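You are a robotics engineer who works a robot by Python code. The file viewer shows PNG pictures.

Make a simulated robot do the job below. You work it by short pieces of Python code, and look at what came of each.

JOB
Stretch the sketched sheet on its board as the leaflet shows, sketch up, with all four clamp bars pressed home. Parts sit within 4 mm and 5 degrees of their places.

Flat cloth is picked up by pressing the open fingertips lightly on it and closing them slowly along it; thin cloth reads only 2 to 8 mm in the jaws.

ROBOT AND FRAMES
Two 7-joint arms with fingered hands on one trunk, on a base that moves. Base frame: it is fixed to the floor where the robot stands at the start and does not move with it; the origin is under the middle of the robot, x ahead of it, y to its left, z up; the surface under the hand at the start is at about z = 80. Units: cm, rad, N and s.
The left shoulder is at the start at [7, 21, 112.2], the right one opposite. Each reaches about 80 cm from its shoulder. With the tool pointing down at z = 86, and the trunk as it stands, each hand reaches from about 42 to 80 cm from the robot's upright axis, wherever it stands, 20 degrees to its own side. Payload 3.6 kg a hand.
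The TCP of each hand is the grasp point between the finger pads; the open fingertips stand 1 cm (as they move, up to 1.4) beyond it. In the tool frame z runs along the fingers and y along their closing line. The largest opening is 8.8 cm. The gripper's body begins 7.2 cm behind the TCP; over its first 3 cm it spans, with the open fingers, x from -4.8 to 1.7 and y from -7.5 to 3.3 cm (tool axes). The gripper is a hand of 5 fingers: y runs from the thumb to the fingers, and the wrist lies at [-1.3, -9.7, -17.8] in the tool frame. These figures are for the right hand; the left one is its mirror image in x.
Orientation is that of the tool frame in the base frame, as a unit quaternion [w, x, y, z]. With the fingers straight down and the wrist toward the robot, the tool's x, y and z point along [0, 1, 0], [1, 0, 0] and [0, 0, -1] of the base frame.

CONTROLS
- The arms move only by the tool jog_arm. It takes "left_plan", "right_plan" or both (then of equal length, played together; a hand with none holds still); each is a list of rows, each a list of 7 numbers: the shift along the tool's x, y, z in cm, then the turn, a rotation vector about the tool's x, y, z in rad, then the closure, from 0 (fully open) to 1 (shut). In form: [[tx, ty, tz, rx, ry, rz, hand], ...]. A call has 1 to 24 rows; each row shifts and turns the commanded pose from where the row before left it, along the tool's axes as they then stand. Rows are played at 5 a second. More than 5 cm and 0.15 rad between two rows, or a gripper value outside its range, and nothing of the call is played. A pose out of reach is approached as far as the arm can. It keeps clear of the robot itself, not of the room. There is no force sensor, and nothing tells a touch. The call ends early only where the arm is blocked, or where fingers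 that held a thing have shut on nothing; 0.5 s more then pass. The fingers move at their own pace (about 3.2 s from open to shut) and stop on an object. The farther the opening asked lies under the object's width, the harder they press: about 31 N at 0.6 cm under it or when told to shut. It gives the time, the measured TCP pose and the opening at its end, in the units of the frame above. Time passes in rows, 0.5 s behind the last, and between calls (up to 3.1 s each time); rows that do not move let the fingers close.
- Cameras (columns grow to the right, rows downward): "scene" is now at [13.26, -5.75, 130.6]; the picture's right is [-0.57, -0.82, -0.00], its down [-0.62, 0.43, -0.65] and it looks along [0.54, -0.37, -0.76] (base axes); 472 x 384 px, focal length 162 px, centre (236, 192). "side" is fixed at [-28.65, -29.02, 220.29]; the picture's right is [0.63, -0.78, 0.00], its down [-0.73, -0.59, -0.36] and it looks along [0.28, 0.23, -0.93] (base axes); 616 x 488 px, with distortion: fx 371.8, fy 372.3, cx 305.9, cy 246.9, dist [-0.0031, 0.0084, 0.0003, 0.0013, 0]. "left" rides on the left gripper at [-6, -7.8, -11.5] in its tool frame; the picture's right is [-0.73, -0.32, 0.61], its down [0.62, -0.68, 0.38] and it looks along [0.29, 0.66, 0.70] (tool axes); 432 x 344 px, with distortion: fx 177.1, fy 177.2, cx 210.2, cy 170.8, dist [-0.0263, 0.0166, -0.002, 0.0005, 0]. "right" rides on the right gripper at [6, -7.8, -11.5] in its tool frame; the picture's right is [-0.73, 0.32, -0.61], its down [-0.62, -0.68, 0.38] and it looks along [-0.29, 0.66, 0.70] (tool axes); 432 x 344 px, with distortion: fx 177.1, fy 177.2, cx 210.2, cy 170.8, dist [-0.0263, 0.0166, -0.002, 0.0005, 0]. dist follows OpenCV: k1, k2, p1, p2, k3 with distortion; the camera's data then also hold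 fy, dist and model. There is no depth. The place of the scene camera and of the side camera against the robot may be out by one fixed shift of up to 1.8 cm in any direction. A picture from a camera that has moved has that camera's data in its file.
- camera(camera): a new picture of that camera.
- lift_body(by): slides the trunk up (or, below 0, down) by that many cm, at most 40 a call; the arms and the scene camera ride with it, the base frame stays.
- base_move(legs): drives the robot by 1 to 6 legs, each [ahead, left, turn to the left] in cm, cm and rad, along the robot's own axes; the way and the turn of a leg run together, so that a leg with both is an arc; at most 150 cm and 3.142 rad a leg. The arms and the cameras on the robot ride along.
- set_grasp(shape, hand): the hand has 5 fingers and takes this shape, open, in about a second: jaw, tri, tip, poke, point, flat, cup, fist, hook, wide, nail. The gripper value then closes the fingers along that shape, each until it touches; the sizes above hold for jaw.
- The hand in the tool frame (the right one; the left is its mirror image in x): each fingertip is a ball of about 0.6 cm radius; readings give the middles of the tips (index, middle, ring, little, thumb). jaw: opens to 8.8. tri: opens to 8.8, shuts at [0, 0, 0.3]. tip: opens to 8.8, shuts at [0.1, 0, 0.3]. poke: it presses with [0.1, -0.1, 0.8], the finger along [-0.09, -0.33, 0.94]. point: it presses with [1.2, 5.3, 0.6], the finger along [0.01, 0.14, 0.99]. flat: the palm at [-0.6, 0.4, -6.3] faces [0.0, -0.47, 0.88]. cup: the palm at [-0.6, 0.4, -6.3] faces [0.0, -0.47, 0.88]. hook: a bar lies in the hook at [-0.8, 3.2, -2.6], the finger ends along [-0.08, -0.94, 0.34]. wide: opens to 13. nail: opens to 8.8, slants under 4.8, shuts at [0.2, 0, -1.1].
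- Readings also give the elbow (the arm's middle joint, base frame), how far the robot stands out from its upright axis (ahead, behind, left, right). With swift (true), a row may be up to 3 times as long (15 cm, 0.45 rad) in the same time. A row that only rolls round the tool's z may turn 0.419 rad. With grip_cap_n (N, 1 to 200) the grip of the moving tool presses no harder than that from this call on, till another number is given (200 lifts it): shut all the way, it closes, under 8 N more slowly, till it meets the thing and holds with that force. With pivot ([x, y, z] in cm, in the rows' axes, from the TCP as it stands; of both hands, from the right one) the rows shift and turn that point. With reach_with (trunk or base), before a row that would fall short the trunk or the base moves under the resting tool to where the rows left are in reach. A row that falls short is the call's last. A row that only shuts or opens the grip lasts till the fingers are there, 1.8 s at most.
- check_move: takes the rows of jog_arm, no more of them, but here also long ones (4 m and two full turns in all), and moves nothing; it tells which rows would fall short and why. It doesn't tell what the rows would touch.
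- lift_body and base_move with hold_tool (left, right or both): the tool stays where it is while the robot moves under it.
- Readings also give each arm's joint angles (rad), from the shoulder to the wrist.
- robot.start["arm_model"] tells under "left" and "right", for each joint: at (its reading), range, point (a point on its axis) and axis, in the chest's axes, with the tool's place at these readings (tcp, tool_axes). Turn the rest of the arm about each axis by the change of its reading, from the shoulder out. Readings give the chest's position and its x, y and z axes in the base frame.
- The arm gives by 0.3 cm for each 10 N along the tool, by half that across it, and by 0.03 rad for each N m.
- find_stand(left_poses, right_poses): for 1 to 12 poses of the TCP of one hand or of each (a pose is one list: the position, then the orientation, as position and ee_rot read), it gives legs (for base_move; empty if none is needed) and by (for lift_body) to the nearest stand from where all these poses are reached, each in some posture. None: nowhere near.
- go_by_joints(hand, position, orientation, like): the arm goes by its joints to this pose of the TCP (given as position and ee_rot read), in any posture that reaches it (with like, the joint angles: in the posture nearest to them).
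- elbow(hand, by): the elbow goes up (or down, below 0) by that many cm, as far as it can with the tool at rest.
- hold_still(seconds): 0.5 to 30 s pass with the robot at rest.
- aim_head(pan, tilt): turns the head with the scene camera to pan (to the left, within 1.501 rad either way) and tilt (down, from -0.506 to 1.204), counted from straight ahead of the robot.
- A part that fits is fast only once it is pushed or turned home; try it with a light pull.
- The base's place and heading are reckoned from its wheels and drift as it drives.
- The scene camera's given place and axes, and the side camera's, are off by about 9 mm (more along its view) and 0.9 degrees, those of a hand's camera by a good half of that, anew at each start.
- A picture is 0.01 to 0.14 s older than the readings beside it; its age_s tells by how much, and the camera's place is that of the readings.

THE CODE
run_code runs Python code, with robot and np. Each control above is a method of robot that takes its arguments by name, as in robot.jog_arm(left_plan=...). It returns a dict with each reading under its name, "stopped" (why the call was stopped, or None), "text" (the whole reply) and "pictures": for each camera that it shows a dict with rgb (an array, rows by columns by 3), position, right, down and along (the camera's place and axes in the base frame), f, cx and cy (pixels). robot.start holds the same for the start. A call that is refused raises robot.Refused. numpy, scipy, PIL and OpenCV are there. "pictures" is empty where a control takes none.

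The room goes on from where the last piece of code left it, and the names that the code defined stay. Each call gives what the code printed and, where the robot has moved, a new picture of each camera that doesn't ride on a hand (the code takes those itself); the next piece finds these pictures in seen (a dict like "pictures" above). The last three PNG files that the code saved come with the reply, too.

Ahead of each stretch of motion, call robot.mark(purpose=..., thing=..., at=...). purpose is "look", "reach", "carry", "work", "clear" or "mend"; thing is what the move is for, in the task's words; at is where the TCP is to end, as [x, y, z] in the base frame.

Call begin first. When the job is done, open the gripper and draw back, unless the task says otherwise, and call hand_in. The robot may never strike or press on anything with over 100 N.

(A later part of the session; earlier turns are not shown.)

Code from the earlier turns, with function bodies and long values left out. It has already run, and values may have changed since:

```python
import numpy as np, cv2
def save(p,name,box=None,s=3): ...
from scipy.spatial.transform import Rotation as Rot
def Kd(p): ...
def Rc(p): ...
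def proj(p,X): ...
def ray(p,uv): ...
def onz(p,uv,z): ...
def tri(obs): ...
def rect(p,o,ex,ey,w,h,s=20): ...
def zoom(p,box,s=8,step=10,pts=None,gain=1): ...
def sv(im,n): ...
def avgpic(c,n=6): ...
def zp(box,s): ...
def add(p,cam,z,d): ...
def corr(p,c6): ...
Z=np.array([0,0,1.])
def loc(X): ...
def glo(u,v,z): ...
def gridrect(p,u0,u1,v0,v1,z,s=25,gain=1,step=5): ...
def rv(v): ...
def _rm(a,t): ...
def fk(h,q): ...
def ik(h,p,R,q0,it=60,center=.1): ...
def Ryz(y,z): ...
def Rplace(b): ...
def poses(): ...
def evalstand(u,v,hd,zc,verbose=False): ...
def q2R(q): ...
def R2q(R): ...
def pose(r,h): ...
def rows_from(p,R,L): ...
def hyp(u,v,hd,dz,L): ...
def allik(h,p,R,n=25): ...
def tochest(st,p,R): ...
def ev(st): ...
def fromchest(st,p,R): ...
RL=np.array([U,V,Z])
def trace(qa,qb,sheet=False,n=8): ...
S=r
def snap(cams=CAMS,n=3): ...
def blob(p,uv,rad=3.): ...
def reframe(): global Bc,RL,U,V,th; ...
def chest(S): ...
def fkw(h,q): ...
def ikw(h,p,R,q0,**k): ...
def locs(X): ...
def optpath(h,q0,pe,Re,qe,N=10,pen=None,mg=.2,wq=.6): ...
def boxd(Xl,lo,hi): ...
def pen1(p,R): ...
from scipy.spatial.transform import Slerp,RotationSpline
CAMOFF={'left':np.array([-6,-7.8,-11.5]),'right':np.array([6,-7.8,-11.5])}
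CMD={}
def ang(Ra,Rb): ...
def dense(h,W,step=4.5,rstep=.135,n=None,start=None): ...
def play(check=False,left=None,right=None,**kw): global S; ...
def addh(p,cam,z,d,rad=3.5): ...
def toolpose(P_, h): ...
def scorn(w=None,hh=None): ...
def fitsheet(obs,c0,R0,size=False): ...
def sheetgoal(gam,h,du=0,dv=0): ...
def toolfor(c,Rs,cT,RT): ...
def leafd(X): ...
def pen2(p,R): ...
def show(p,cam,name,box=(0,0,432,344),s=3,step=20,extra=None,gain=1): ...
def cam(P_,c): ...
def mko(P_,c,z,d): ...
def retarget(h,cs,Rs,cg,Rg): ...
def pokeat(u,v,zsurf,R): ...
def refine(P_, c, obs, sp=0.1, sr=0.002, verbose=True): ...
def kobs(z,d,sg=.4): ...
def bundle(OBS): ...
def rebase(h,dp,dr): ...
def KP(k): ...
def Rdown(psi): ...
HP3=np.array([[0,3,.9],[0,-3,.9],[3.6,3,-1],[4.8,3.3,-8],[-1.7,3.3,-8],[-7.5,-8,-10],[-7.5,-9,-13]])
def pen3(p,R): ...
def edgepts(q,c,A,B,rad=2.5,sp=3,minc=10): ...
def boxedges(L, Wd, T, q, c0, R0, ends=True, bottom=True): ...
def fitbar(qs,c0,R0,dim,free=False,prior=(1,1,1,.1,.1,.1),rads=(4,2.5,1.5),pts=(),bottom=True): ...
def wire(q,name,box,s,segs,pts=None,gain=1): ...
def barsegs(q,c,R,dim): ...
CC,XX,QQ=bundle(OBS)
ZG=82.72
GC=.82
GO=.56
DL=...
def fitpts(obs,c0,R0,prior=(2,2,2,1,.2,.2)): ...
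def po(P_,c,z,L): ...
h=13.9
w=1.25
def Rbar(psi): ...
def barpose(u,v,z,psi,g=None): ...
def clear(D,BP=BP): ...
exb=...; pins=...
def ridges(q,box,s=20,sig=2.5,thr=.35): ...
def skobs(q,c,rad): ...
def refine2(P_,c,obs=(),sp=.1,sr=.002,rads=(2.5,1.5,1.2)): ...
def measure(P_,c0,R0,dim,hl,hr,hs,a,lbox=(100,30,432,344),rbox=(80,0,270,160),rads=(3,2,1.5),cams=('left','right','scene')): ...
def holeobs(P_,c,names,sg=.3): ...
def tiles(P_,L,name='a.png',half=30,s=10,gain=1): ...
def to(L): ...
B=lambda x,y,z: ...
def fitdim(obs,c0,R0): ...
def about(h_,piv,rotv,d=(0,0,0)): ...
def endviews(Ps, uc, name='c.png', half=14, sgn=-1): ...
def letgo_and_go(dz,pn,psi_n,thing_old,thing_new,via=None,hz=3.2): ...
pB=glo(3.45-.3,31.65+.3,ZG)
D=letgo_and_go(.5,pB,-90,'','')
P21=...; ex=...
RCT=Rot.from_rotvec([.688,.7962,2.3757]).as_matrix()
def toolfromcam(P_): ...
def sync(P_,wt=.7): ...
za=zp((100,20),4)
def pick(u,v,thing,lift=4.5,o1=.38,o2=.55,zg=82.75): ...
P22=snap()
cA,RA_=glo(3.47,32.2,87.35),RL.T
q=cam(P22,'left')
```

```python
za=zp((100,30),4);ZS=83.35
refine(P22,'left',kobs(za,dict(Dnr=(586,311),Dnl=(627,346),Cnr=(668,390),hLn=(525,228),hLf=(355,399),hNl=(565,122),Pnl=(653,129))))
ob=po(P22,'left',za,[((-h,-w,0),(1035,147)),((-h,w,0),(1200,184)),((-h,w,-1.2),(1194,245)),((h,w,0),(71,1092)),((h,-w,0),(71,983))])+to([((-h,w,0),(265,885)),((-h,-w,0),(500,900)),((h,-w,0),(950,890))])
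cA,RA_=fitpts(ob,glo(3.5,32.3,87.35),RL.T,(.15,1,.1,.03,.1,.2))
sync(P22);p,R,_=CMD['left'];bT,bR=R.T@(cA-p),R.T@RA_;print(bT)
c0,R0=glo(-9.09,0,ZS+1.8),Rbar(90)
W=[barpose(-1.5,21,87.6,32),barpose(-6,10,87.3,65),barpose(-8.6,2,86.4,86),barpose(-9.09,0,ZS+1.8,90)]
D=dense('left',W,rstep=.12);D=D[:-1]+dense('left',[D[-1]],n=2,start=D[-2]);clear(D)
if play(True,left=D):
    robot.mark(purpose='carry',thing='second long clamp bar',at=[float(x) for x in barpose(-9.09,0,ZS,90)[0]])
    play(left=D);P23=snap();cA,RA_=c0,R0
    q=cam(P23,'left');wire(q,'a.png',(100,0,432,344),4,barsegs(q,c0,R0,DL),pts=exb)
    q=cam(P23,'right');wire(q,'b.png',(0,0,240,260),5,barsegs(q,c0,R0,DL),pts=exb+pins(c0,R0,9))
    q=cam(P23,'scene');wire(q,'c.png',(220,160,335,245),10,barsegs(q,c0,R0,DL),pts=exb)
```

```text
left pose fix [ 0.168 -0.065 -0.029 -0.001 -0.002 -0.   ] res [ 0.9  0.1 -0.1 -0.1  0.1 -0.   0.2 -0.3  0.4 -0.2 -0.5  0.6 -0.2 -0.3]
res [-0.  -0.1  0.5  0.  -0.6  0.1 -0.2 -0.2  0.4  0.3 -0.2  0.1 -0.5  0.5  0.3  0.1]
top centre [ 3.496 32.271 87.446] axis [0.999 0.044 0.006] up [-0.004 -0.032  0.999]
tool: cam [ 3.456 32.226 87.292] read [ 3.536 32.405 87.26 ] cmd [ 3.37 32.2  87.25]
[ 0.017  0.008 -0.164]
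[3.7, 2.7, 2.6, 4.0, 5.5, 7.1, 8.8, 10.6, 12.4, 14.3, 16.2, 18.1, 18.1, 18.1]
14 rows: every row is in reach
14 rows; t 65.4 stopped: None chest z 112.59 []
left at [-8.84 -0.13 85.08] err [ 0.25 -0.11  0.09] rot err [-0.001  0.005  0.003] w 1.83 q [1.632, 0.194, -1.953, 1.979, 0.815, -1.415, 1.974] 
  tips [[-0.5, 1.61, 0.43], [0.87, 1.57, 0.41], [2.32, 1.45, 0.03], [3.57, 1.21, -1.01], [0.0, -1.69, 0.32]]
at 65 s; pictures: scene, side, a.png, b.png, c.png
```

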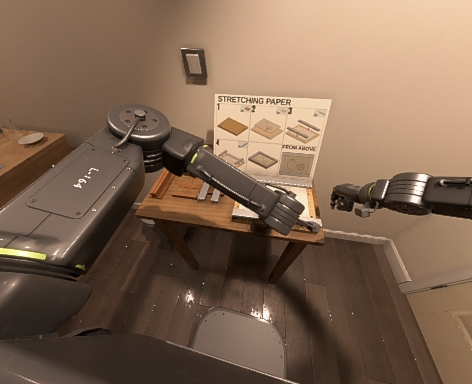

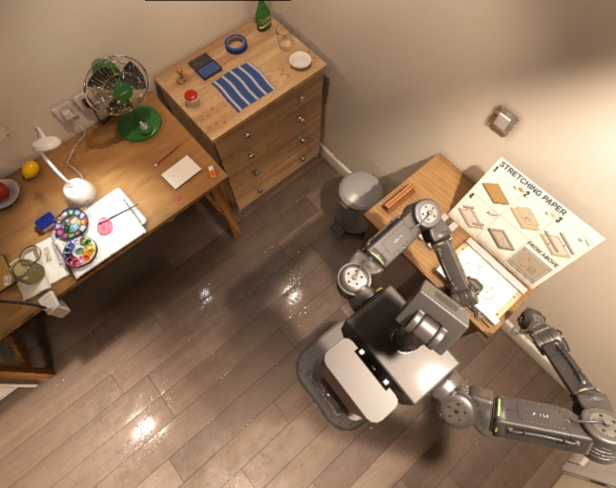

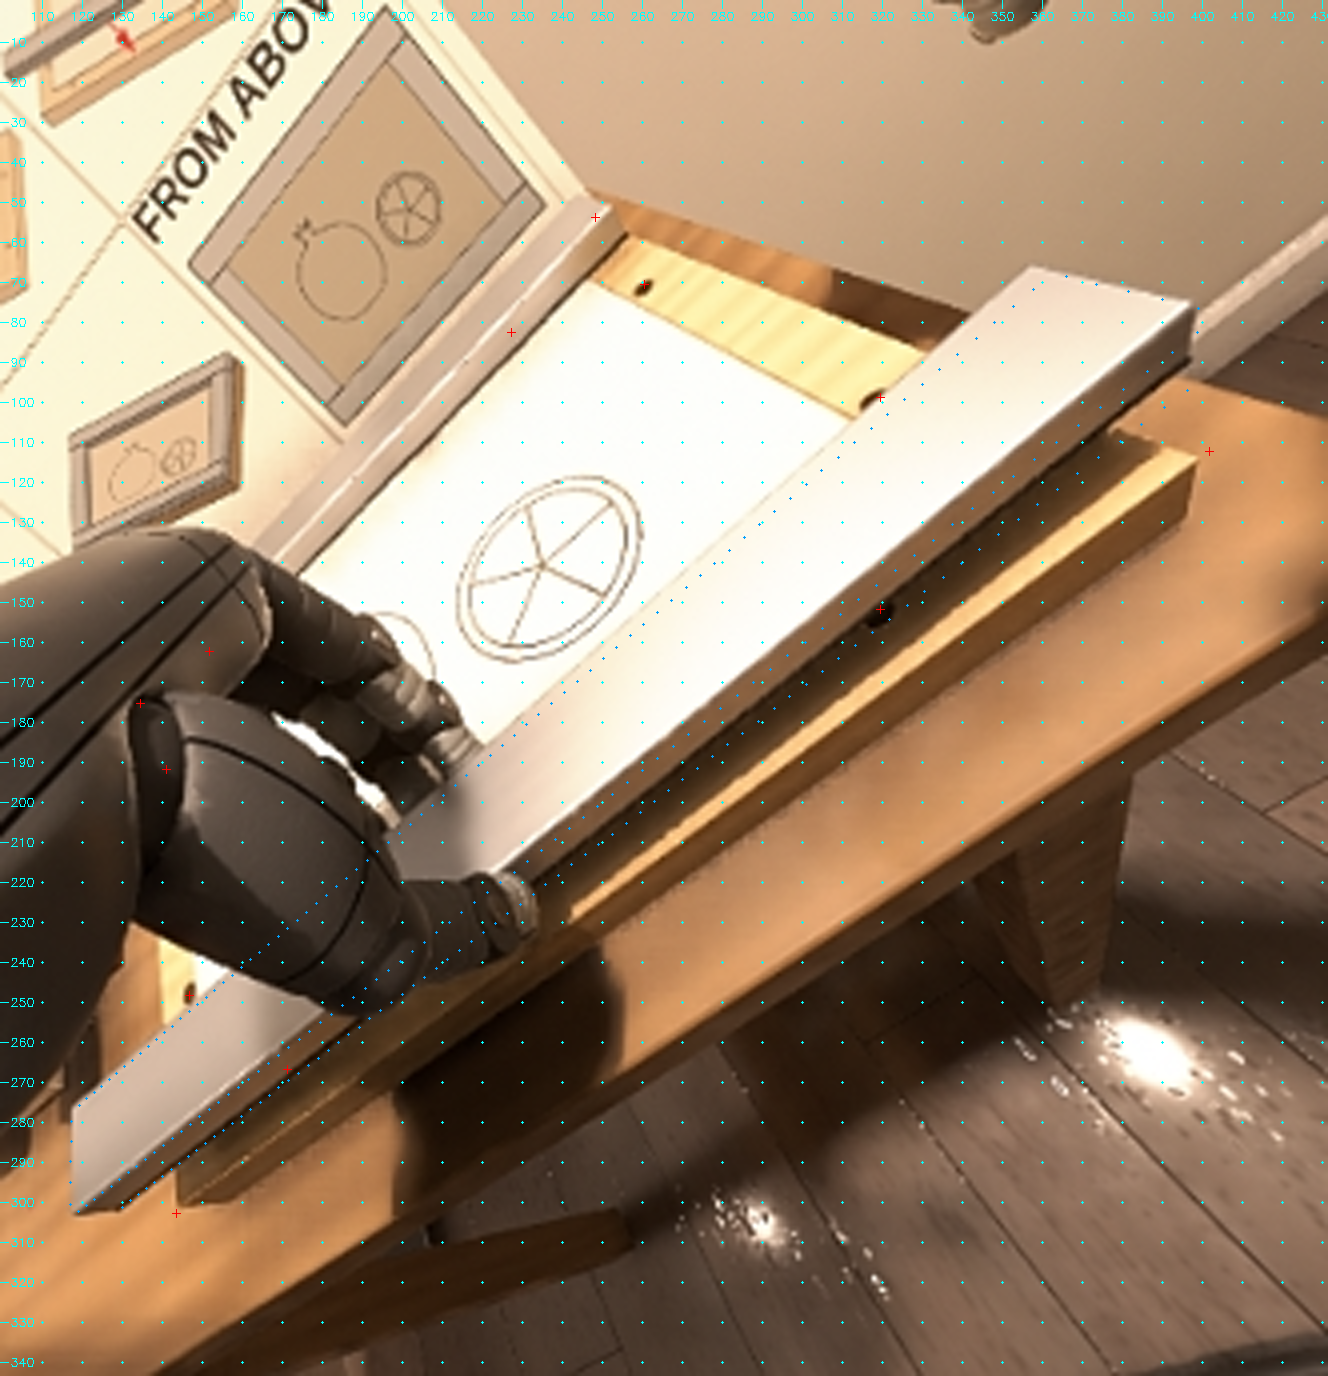

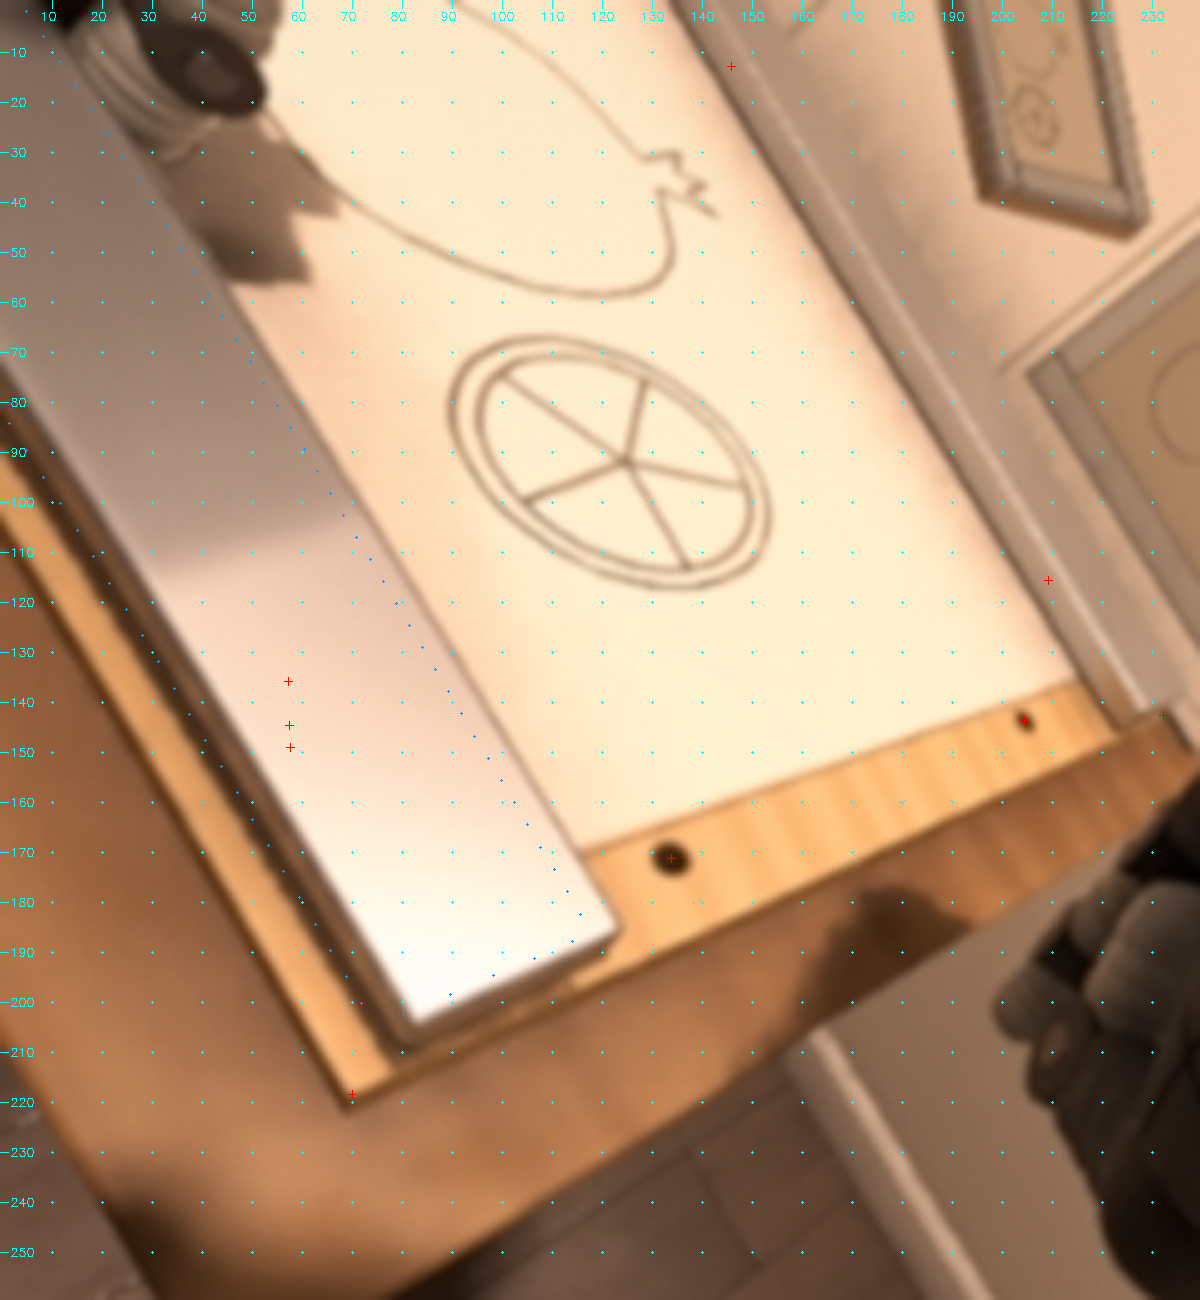

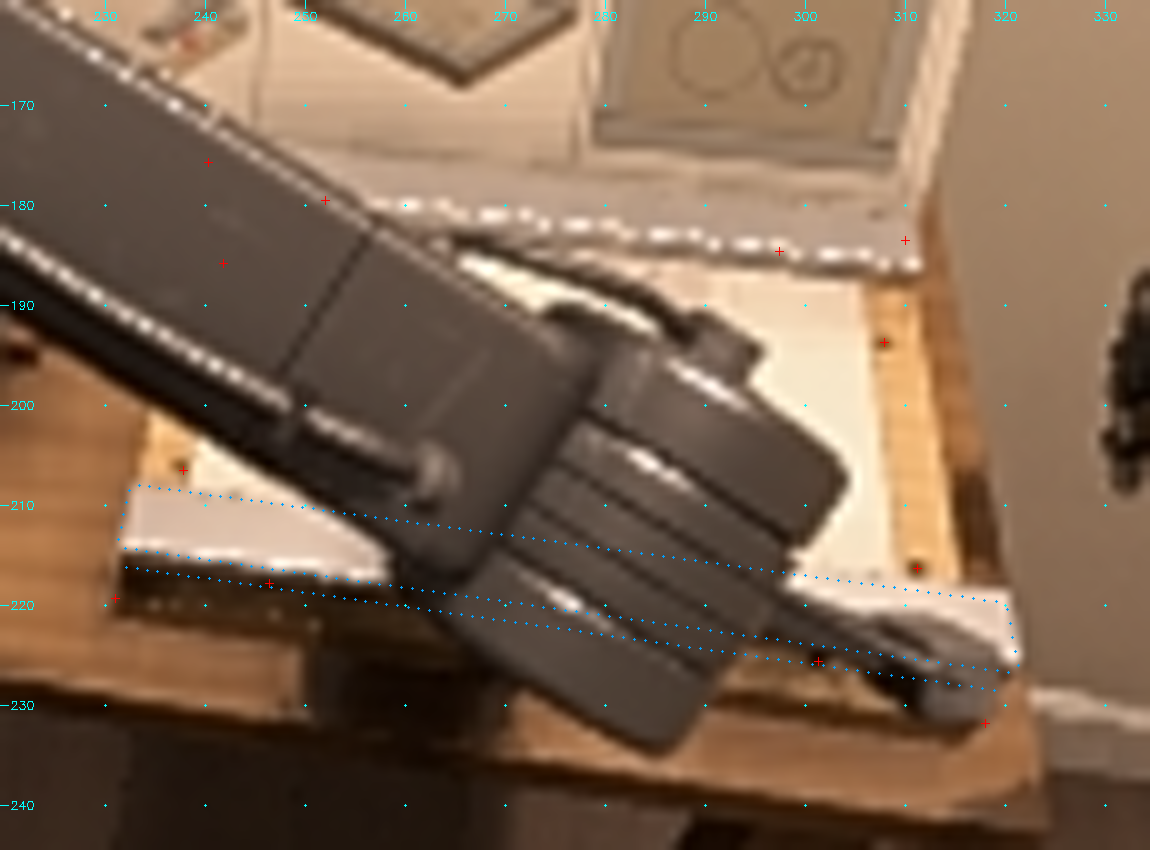

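```python
za=zp((100,0),4);zr=zp((0,0),5);zc=zp((220,160),10)
refine2(P23,'left',holeobs(P23,'left',['hRf'])+kobs(za,dict(Pnr=(1200,458),hLn=(189,993)),.3))
refine2(P23,'right',holeobs(P23,'right',['hRf','hRn'])+kobs(zr,dict(Pnr=(349,1097))))
refine(P23,'scene',holeobs(P23,'scene',['hRf'])+kobs(zc,dict(hLn=(181,466),hRn=(918,566))))
ob=po(P23,'left',za,[((-h,-w,0),(1033,264)),((-h,w,0),(1198,302)),((-h,w,-1.2),(1192,362)),((h,w,0),(71,1215)),((h,-w,0),(71,1108))])+po(P23,'right',zr,[((-h,w,0),(414,1028)),((-h,-w,0),(624,931))])+po(P23,'scene',zc,[((h,w,0),(118,551)),((h,-w,0),(132,487)),((-h,-w,0),(1010,590)),((-h,w,0),(1025,662))])
cA,RA_=fitpts(ob,c0,R0,(2,2,1,.1,.1,.2));print([loc(x).round(2) for x in pins(cA,RA_,9)[1::2]])
c4,R4=fitbar([(c,cam(P23,c)) for c in('left','right')],cA,RA_,DL,rads=(1.5,1.2),pts=ob);print([loc(x).round(2) for x in pins(c4,R4,9)[1::2]])
```

```text
left fix [-0.002 -0.02  -0.133  0.    -0.001  0.002] pts [ 0.3 -0.3  0.  -0.4  0.6  0.8] sketch (108, np.float64(0.08))
right fix [ 0.01  -0.013  0.028 -0.002  0.001  0.002] pts [ 0.1  0.4 -0.1  0.5  0.9 -0.3] sketch (152, np.float64(0.06))
scene pose fix [ 0.015  0.032 -0.002  0.001 -0.     0.   ] res [ 0.3 -0.3  0.3  0.6 -0.5  0.2]
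res [ 0.1  0.1  0.5 -0.3 -0.7  0.1 -0.1  0.2  0.3 -0.  -0.  -0.3 -0.   0.2  0.3 -0.4  0.1 -0.4 -0.1  0.  -0.1 -0. ]
top centre [-8.981 -0.166 85.248] axis [-0.015  1.     0.001] up [ 0.002 -0.001  1.   ]
[array([-8.85, -9.16, 82.84]), array([-9.12,  8.84, 82.86])]
edges [('l', 0, 23, -0.51), ('l', 1, 9, -0.71), ('l', 2, 29, 0.11), ('l', 3, 6, 0.08), ('l', 4, 28, -0.22), ('r', 0, 14, -0.03), ('r', 1, 11, -0.26), ('r', 2, 12, -0.29)]
top centre [-8.959 -0.147 85.259] axis [-0.015  1.    -0.001] up [-0.009  0.     1.   ] dim [27.8   2.53  1.22] sd [0.006 0.006 0.008 0.001 0.005 0.   ]
[array([-8.81, -9.15, 82.86]), array([-9.07,  8.85, 82.85])]
at 65 s; pictures: none, as the robot has not moved
```

```python
def mean2(a,b): return (a[0]+b[0])/2,Rot.from_matrix([a[1],b[1]]).mean().as_matrix()
cm,Rm=mean2((cA,RA_),(c4,R4))
c0=glo(-9.09,0,ZS+1.2)
pe,Re=retarget('left',cm,Rm,c0,R0)
D=dense('left',[(pe,Re,GC)],n=2)
if play(True,left=D+[(pe-2.3*Z,Re,GC)]):
    play(left=D);P24=snap();cA,RA_=c0,R0
    refine2(P24,'left',holeobs(P24,'left',['hRf','hRn']));refine2(P24,'right',holeobs(P24,'right',['hRf','hRn']))
    q=cam(P24,'left');wire(q,'a.png',(100,0,432,344),4,barsegs(q,c0,R0,DL),pts=exb)
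    q=cam(P24,'right');wire(q,'b.png',(0,0,240,260),5,barsegs(q,c0,R0,DL),pts=exb)
    c4,R4=fitbar([(c,cam(P24,c)) for c in('left','right')],cA,RA_,DL,rads=(2,1.5,1.2));print([loc(x).round(2) for x in pins(c4,R4,9)[1::2]])
```

```text
3 rows: every row is in reach
2 rows; t 66.5 stopped: None chest z 112.15 []
left at [-9.    0.03 84.4 ] err [ 0.21 -0.11  0.12] rot err [-0.002  0.003  0.002] w 1.85 q [1.689, 0.175, -2.014, 1.986, 0.838, -1.356, 2.012] 
  tips [[-0.53, 1.6, 0.3], [0.91, 1.64, 0.3], [2.32, 1.45, 0.03], [3.57, 1.21, -1.01], [0.0, -1.69, 0.32]]
left fix [-0.097 -0.005 -0.086  0.     0.     0.001] pts [-0.2 -0.1  0.  -0.8] sketch (108, np.float64(0.09))
right fix [ 0.004 -0.027  0.    -0.001  0.     0.001] pts [-0.1  0.   0.3  0.1] sketch (153, np.float64(0.06))
edges [('l', 0, 25, -0.25), ('l', 1, 10, -0.15), ('l', 2, 29, -0.05), ('l', 3, 6, 0.07), ('l', 4, 26, 0.09), ('r', 0, 16, -0.2), ('r', 1, 11, 0.08), ('r', 2, 11, 0.26)]
top centre [-9.111 -0.023 84.608] axis [-0.006  1.     0.002] up [-0.034 -0.002  0.999] dim [27.8   2.53  1.22] sd [0.007 0.006 0.01  0.001 0.006 0.001]
[array([-8.97, -9.02, 82.19]), array([-9.08,  8.98, 82.23])]
at 66 s; pictures: scene, side, a.png, b.png
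```

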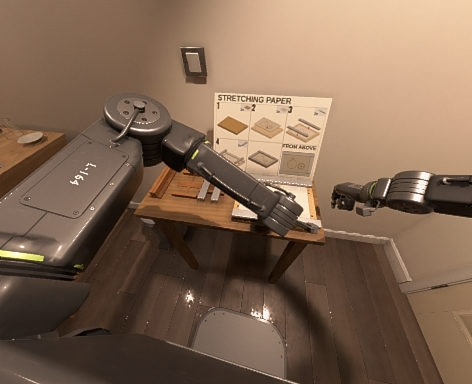

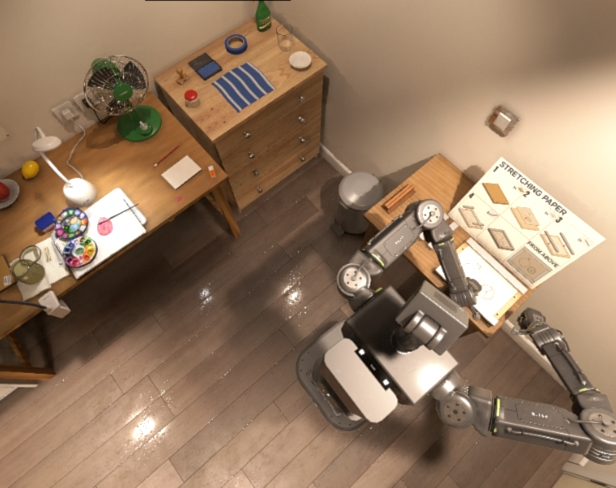

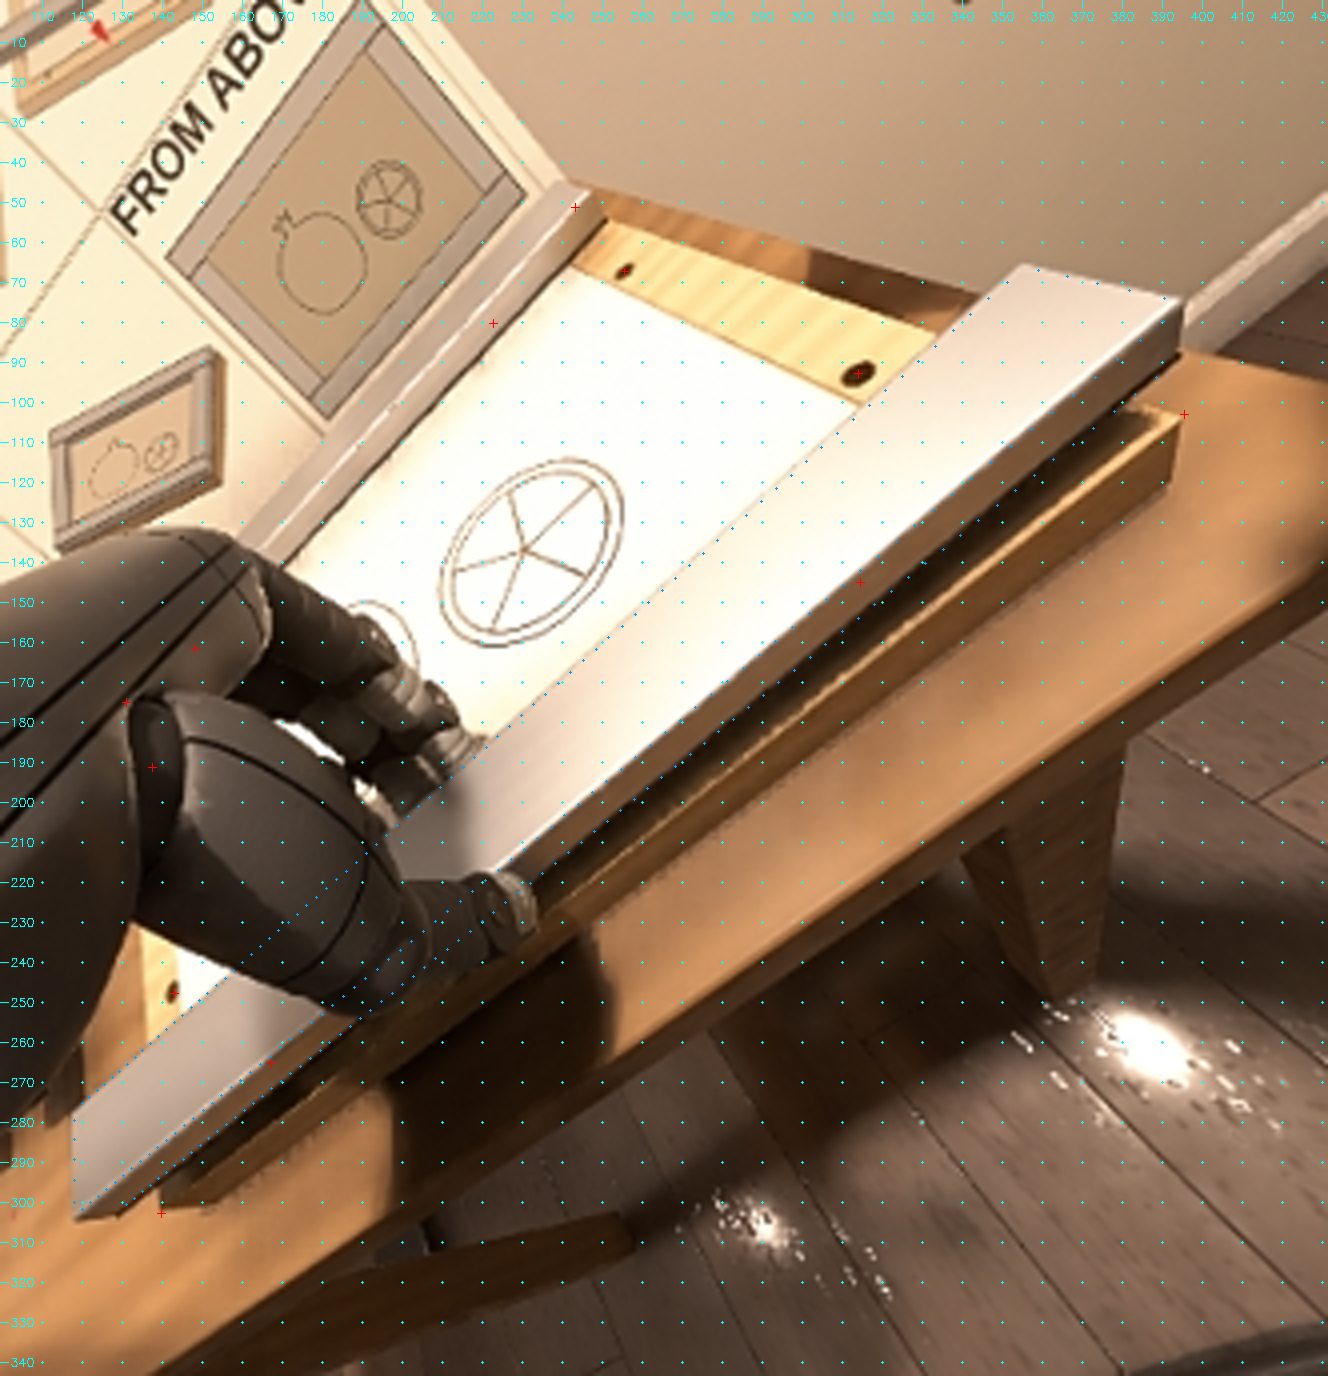

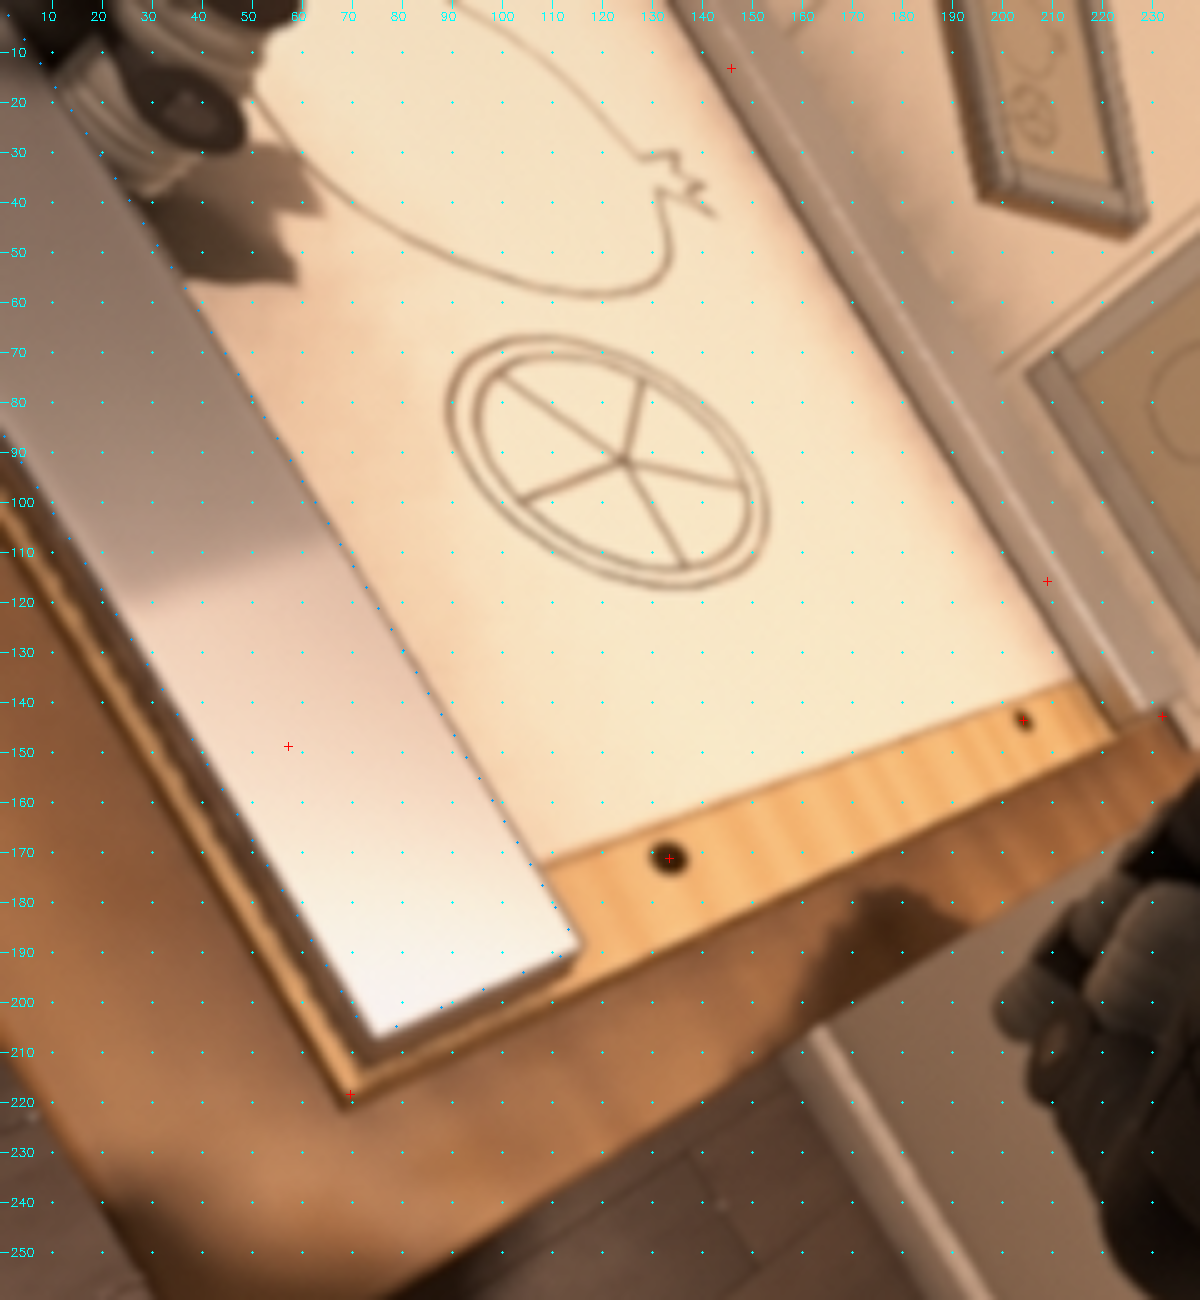

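```python
pc=CMD['left'][0].copy()
D=[about('left',pc,(0,0,-.004),(-.01,.01,-z)) for z in(.1,.35,.6,.85)]
robot.mark(purpose='work',thing='second long clamp bar',at=[float(x) for x in pc-1.25*Z])
play(left=D);P25=snap();c0=glo(-9.09,0,ZS+.4);cA,RA_=c0,R0
refine2(P25,'left',holeobs(P25,'left',['hRf','hRn']));refine2(P25,'right',holeobs(P25,'right',['hRf','hRn']))
q=cam(P25,'left');wire(q,'a.png',(100,0,432,344),4,barsegs(q,c0,R0,DL),pts=exb)
c4,R4=fitbar([(c,cam(P25,c)) for c in('left','right')],cA,RA_,DL,rads=(3,1.5,1.2));print([loc(x).round(2) for x in pins(c4,R4,9)[1::2]])
```

```text
4 rows; t 67.7 stopped: None chest z 112.18 []
left at [-9.11  0.07 83.44] err [ 0.11 -0.08  0.01] rot err [0.001 0.003 0.006] w 1.86 q [1.724, 0.141, -2.077, 1.976, 0.846, -1.306, 2.061] 
  tips [[-0.53, 1.6, 0.3], [0.91, 1.64, 0.3], [2.32, 1.45, 0.03], [3.57, 1.21, -1.01], [0.0, -1.69, 0.32]]
left fix [-0.035 -0.035  0.036 -0.    -0.     0.   ] pts [ 0.4 -0.2 -0.3 -0.1] sketch (108, np.float64(0.08))
right fix [ 0.006 -0.025 -0.001 -0.001  0.     0.001] pts [-0.1  0.   0.4  0.2] sketch (154, np.float64(0.06))
edges [('l', 0, 24, -0.23), ('l', 1, 10, -0.08), ('l', 2, 29, -0.03), ('l', 3, 6, 0.03), ('l', 4, 28, 0.06), ('r', 0, 14, -0.1), ('r', 1, 11, 0.03), ('r', 2, 11, 0.13)]
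top centre [-9.104  0.03  83.78 ] axis [0.003 1.    0.009] up [-0.038 -0.009  0.999] dim [27.8   2.53  1.22] sd [0.006 0.007 0.009 0.001 0.006 0.001]
[array([-9.04, -8.95, 81.3 ]), array([-8.99,  9.05, 81.46])]
at 68 s; pictures: scene, side, a.png
```

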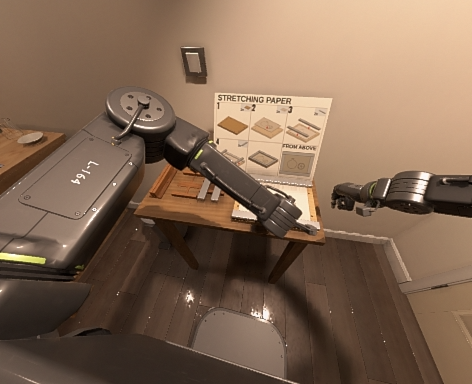

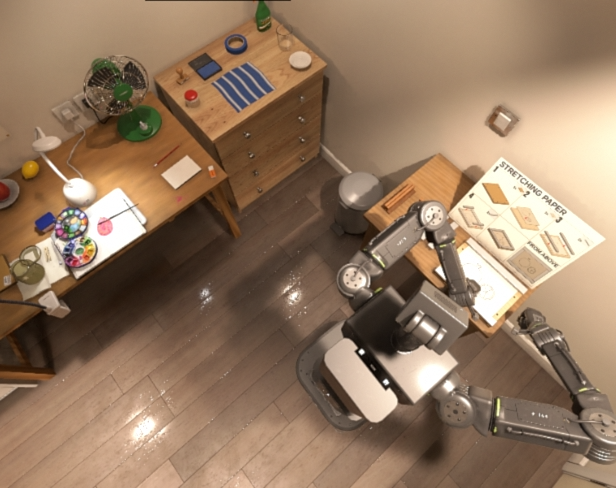

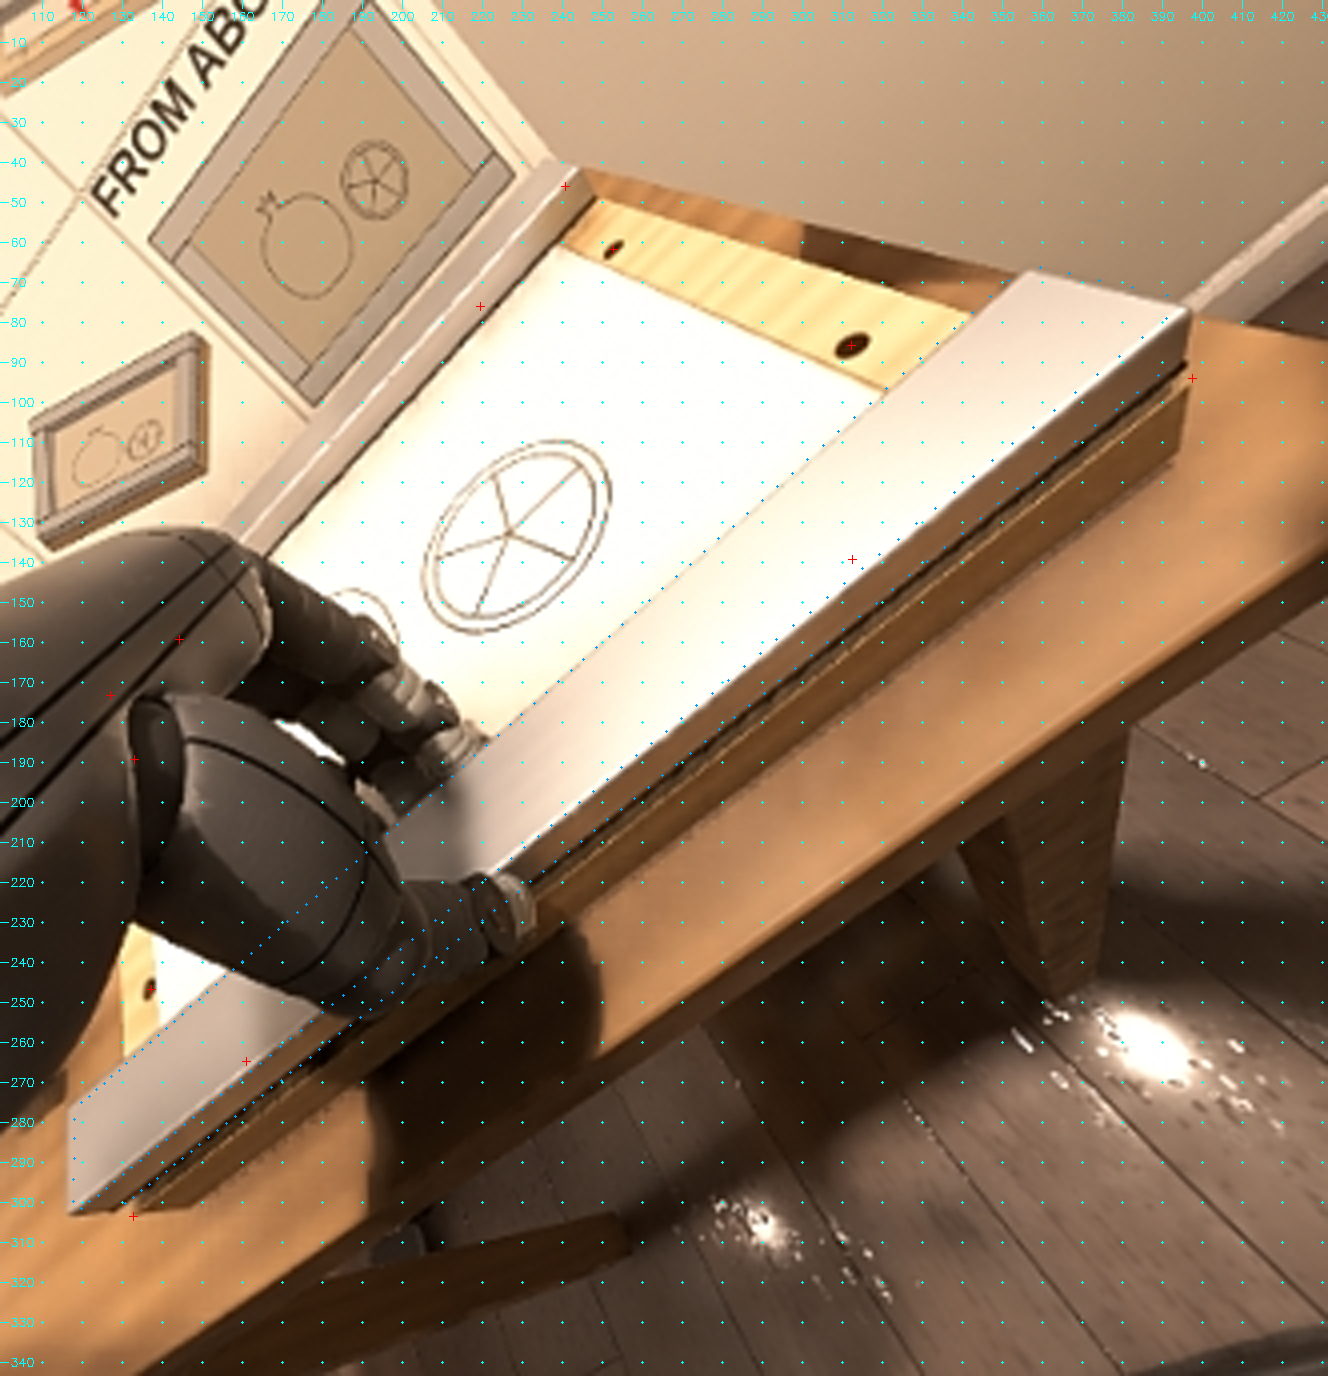

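```python
pc=CMD['left'][0].copy()
D=[about('left',pc,(-.005,0,.002),(0,0,-z)) for z in(.3,.6,.9,1.2,1.55)]
robot.mark(purpose='work',thing='second long clamp bar',at=[float(x) for x in D[-1][0]])
play(left=D);P26=snap();c0=glo(-9.09,0,ZS);cA,RA_=c0,R0
refine2(P26,'left',holeobs(P26,'left',['hRf','hRn']));refine2(P26,'right',holeobs(P26,'right',['hRf','hRn']))
q=cam(P26,'left');wire(q,'a.png',(100,0,432,344),4,barsegs(q,c0,R0,DL),pts=exb)
c4,R4=fitbar([(c,cam(P26,c)) for c in('left','right')],cA,RA_,DL,rads=(2,1.5,1.2));print([loc(x).round(2) for x in pins(c4,R4,9)[1::2]])
endviews([P25,P26],-9.1,'c.png')
```

```text
5 rows; t 69.3 stopped: None chest z 112.18 []
left at [-8.97  0.11 82.94] err [ 0.26 -0.04  1.06] rot err [-0.005 -0.009  0.007] w 1.98 q [1.702, 0.141, -2.086, 1.965, 0.81, -1.302, 2.075] 
  tips [[-0.42, 1.61, 0.29], [0.91, 1.64, 0.3], [2.27, 1.63, 0.0], [3.57, 1.21, -1.01], [0.1, -1.61, 0.32]]
left fix [ 0.004  0.037 -0.017  0.    -0.     0.   ] pts [-0.1  0.   0.  -0.2] sketch (110, np.float64(0.1))
right fix [-0.006 -0.05   0.016 -0.001  0.     0.001] pts [-0.1 -0.1  0.2  0.2] sketch (150, np.float64(0.06))
edges [('l', 0, 23, -0.08), ('l', 1, 10, -0.13), ('l', 2, 29, -0.03), ('l', 3, 5, 0.09), ('l', 4, 3, 0.27), ('r', 0, 17, -0.1), ('r', 1, 11, 0.04), ('r', 2, 12, 0.11)]
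top centre [-9.03   0.09  83.468] axis [0.003 1.    0.001] up [-0.028 -0.001  1.   ] dim [27.8   2.53  1.22] sd [0.007 0.007 0.01  0.001 0.006 0.001]
[array([-8.99, -8.91, 81.06]), array([-8.94,  9.09, 81.08])]
at 69 s; pictures: scene, side, a.png, c.png
```

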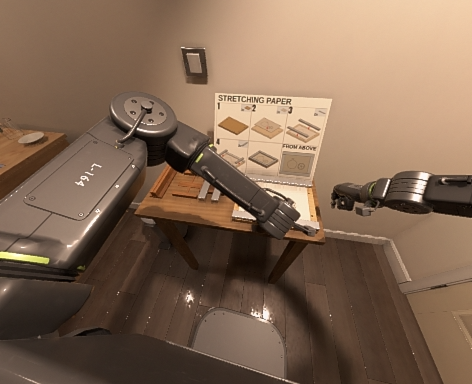

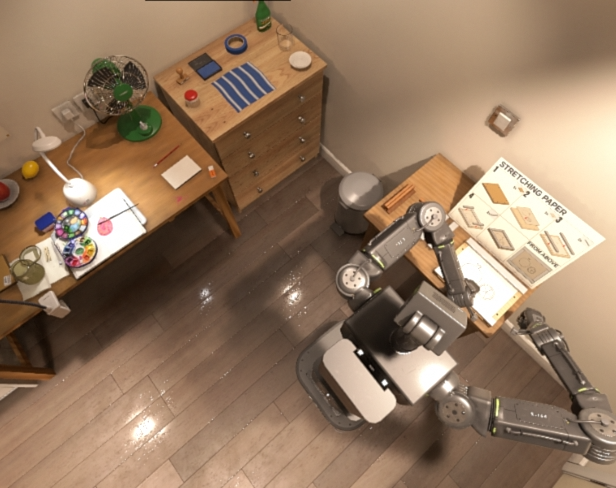

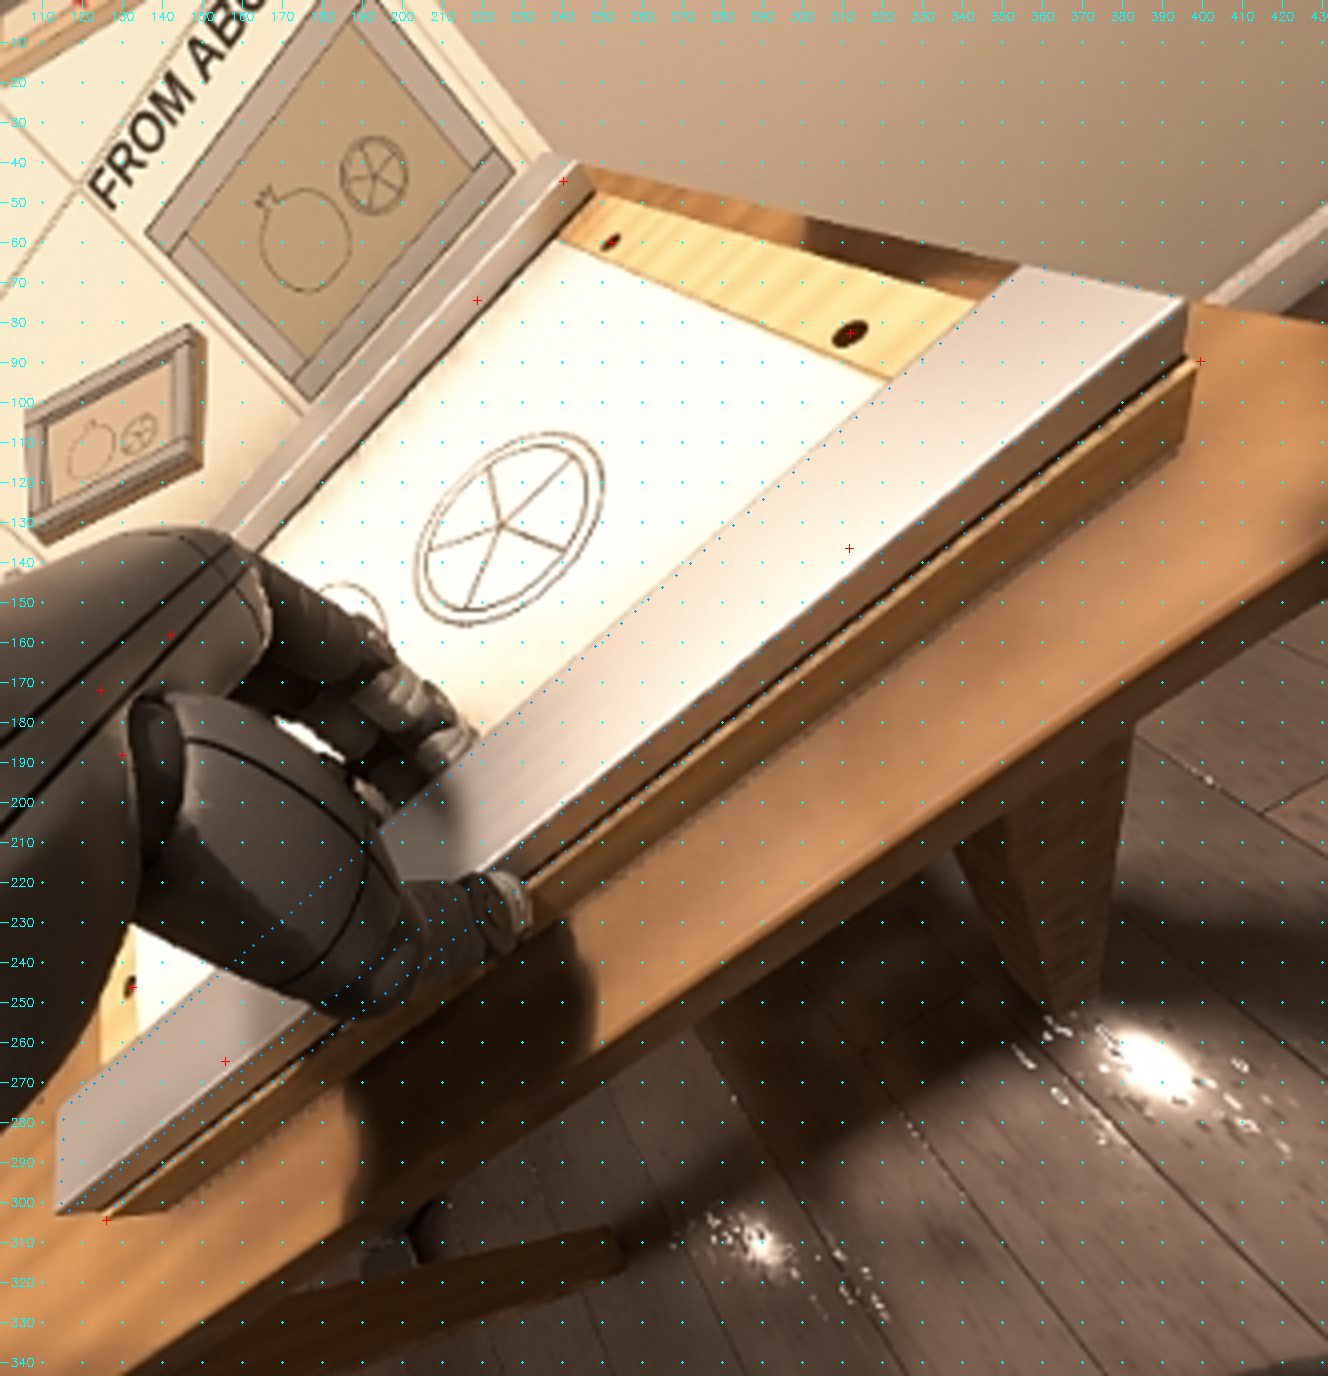

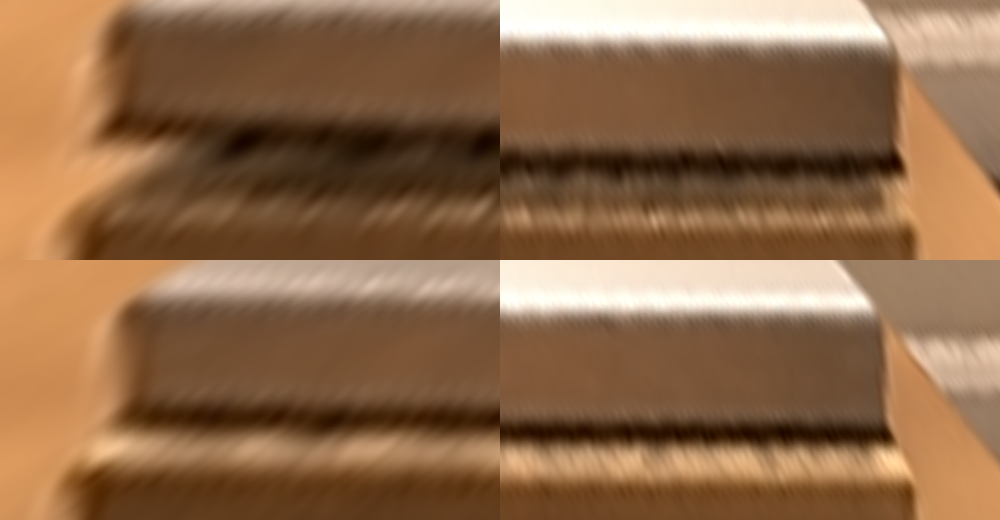

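```python
p_,R_,g_=CMD['left']
D=[(p_+Z*z,R_,g_) for z in(.5,1.,1.35,1.65)]
robot.mark(purpose='work',thing='second long clamp bar',at=[float(x) for x in D[-1][0]])
play(left=D);P27=snap()
refine2(P27,'left',holeobs(P27,'left',['hRf','hRn']),sp=.3,sr=.01)
q=cam(P27,'left');wire(q,'a.png',(100,0,432,344),4,barsegs(q,c0,R0,DL),pts=exb)
endviews([P25,P26,P27],-9.1,'c.png')
def blink(Pa,Pb,c,box,s,name):
    a,b=[P_[c]['rgb'].astype(float).mean(2) for P_ in(Pa,Pb)];b*=a.mean()/b.mean()
    save(np.clip(np.dstack([a,b,b]),0,255).astype(np.uint8),name,box,s)
blink(P26,P27,'right',(0,0,300,290),4,'b.png')
```

```text
4 rows; t 70.8 stopped: None chest z 112.12 []
left at [-9.16  0.01 83.5 ] err [ 0.06 -0.14 -0.03] rot err [-0.003  0.005  0.004] w 1.89 q [1.714, 0.15, -2.068, 1.979, 0.836, -1.311, 2.061] 
  tips [[-0.54, 1.67, 0.34], [0.91, 1.64, 0.3], [2.27, 1.63, 0.0], [3.57, 1.21, -1.01], [-0.14, -1.68, 0.26]]
left fix [ 0.076  0.457  0.088 -0.015  0.004 -0.002] pts [-0.1 -0.8 -0.2  0.6] sketch (113, np.float64(0.09))
at 71 s; pictures: scene, side, a.png, c.png, b.png
```

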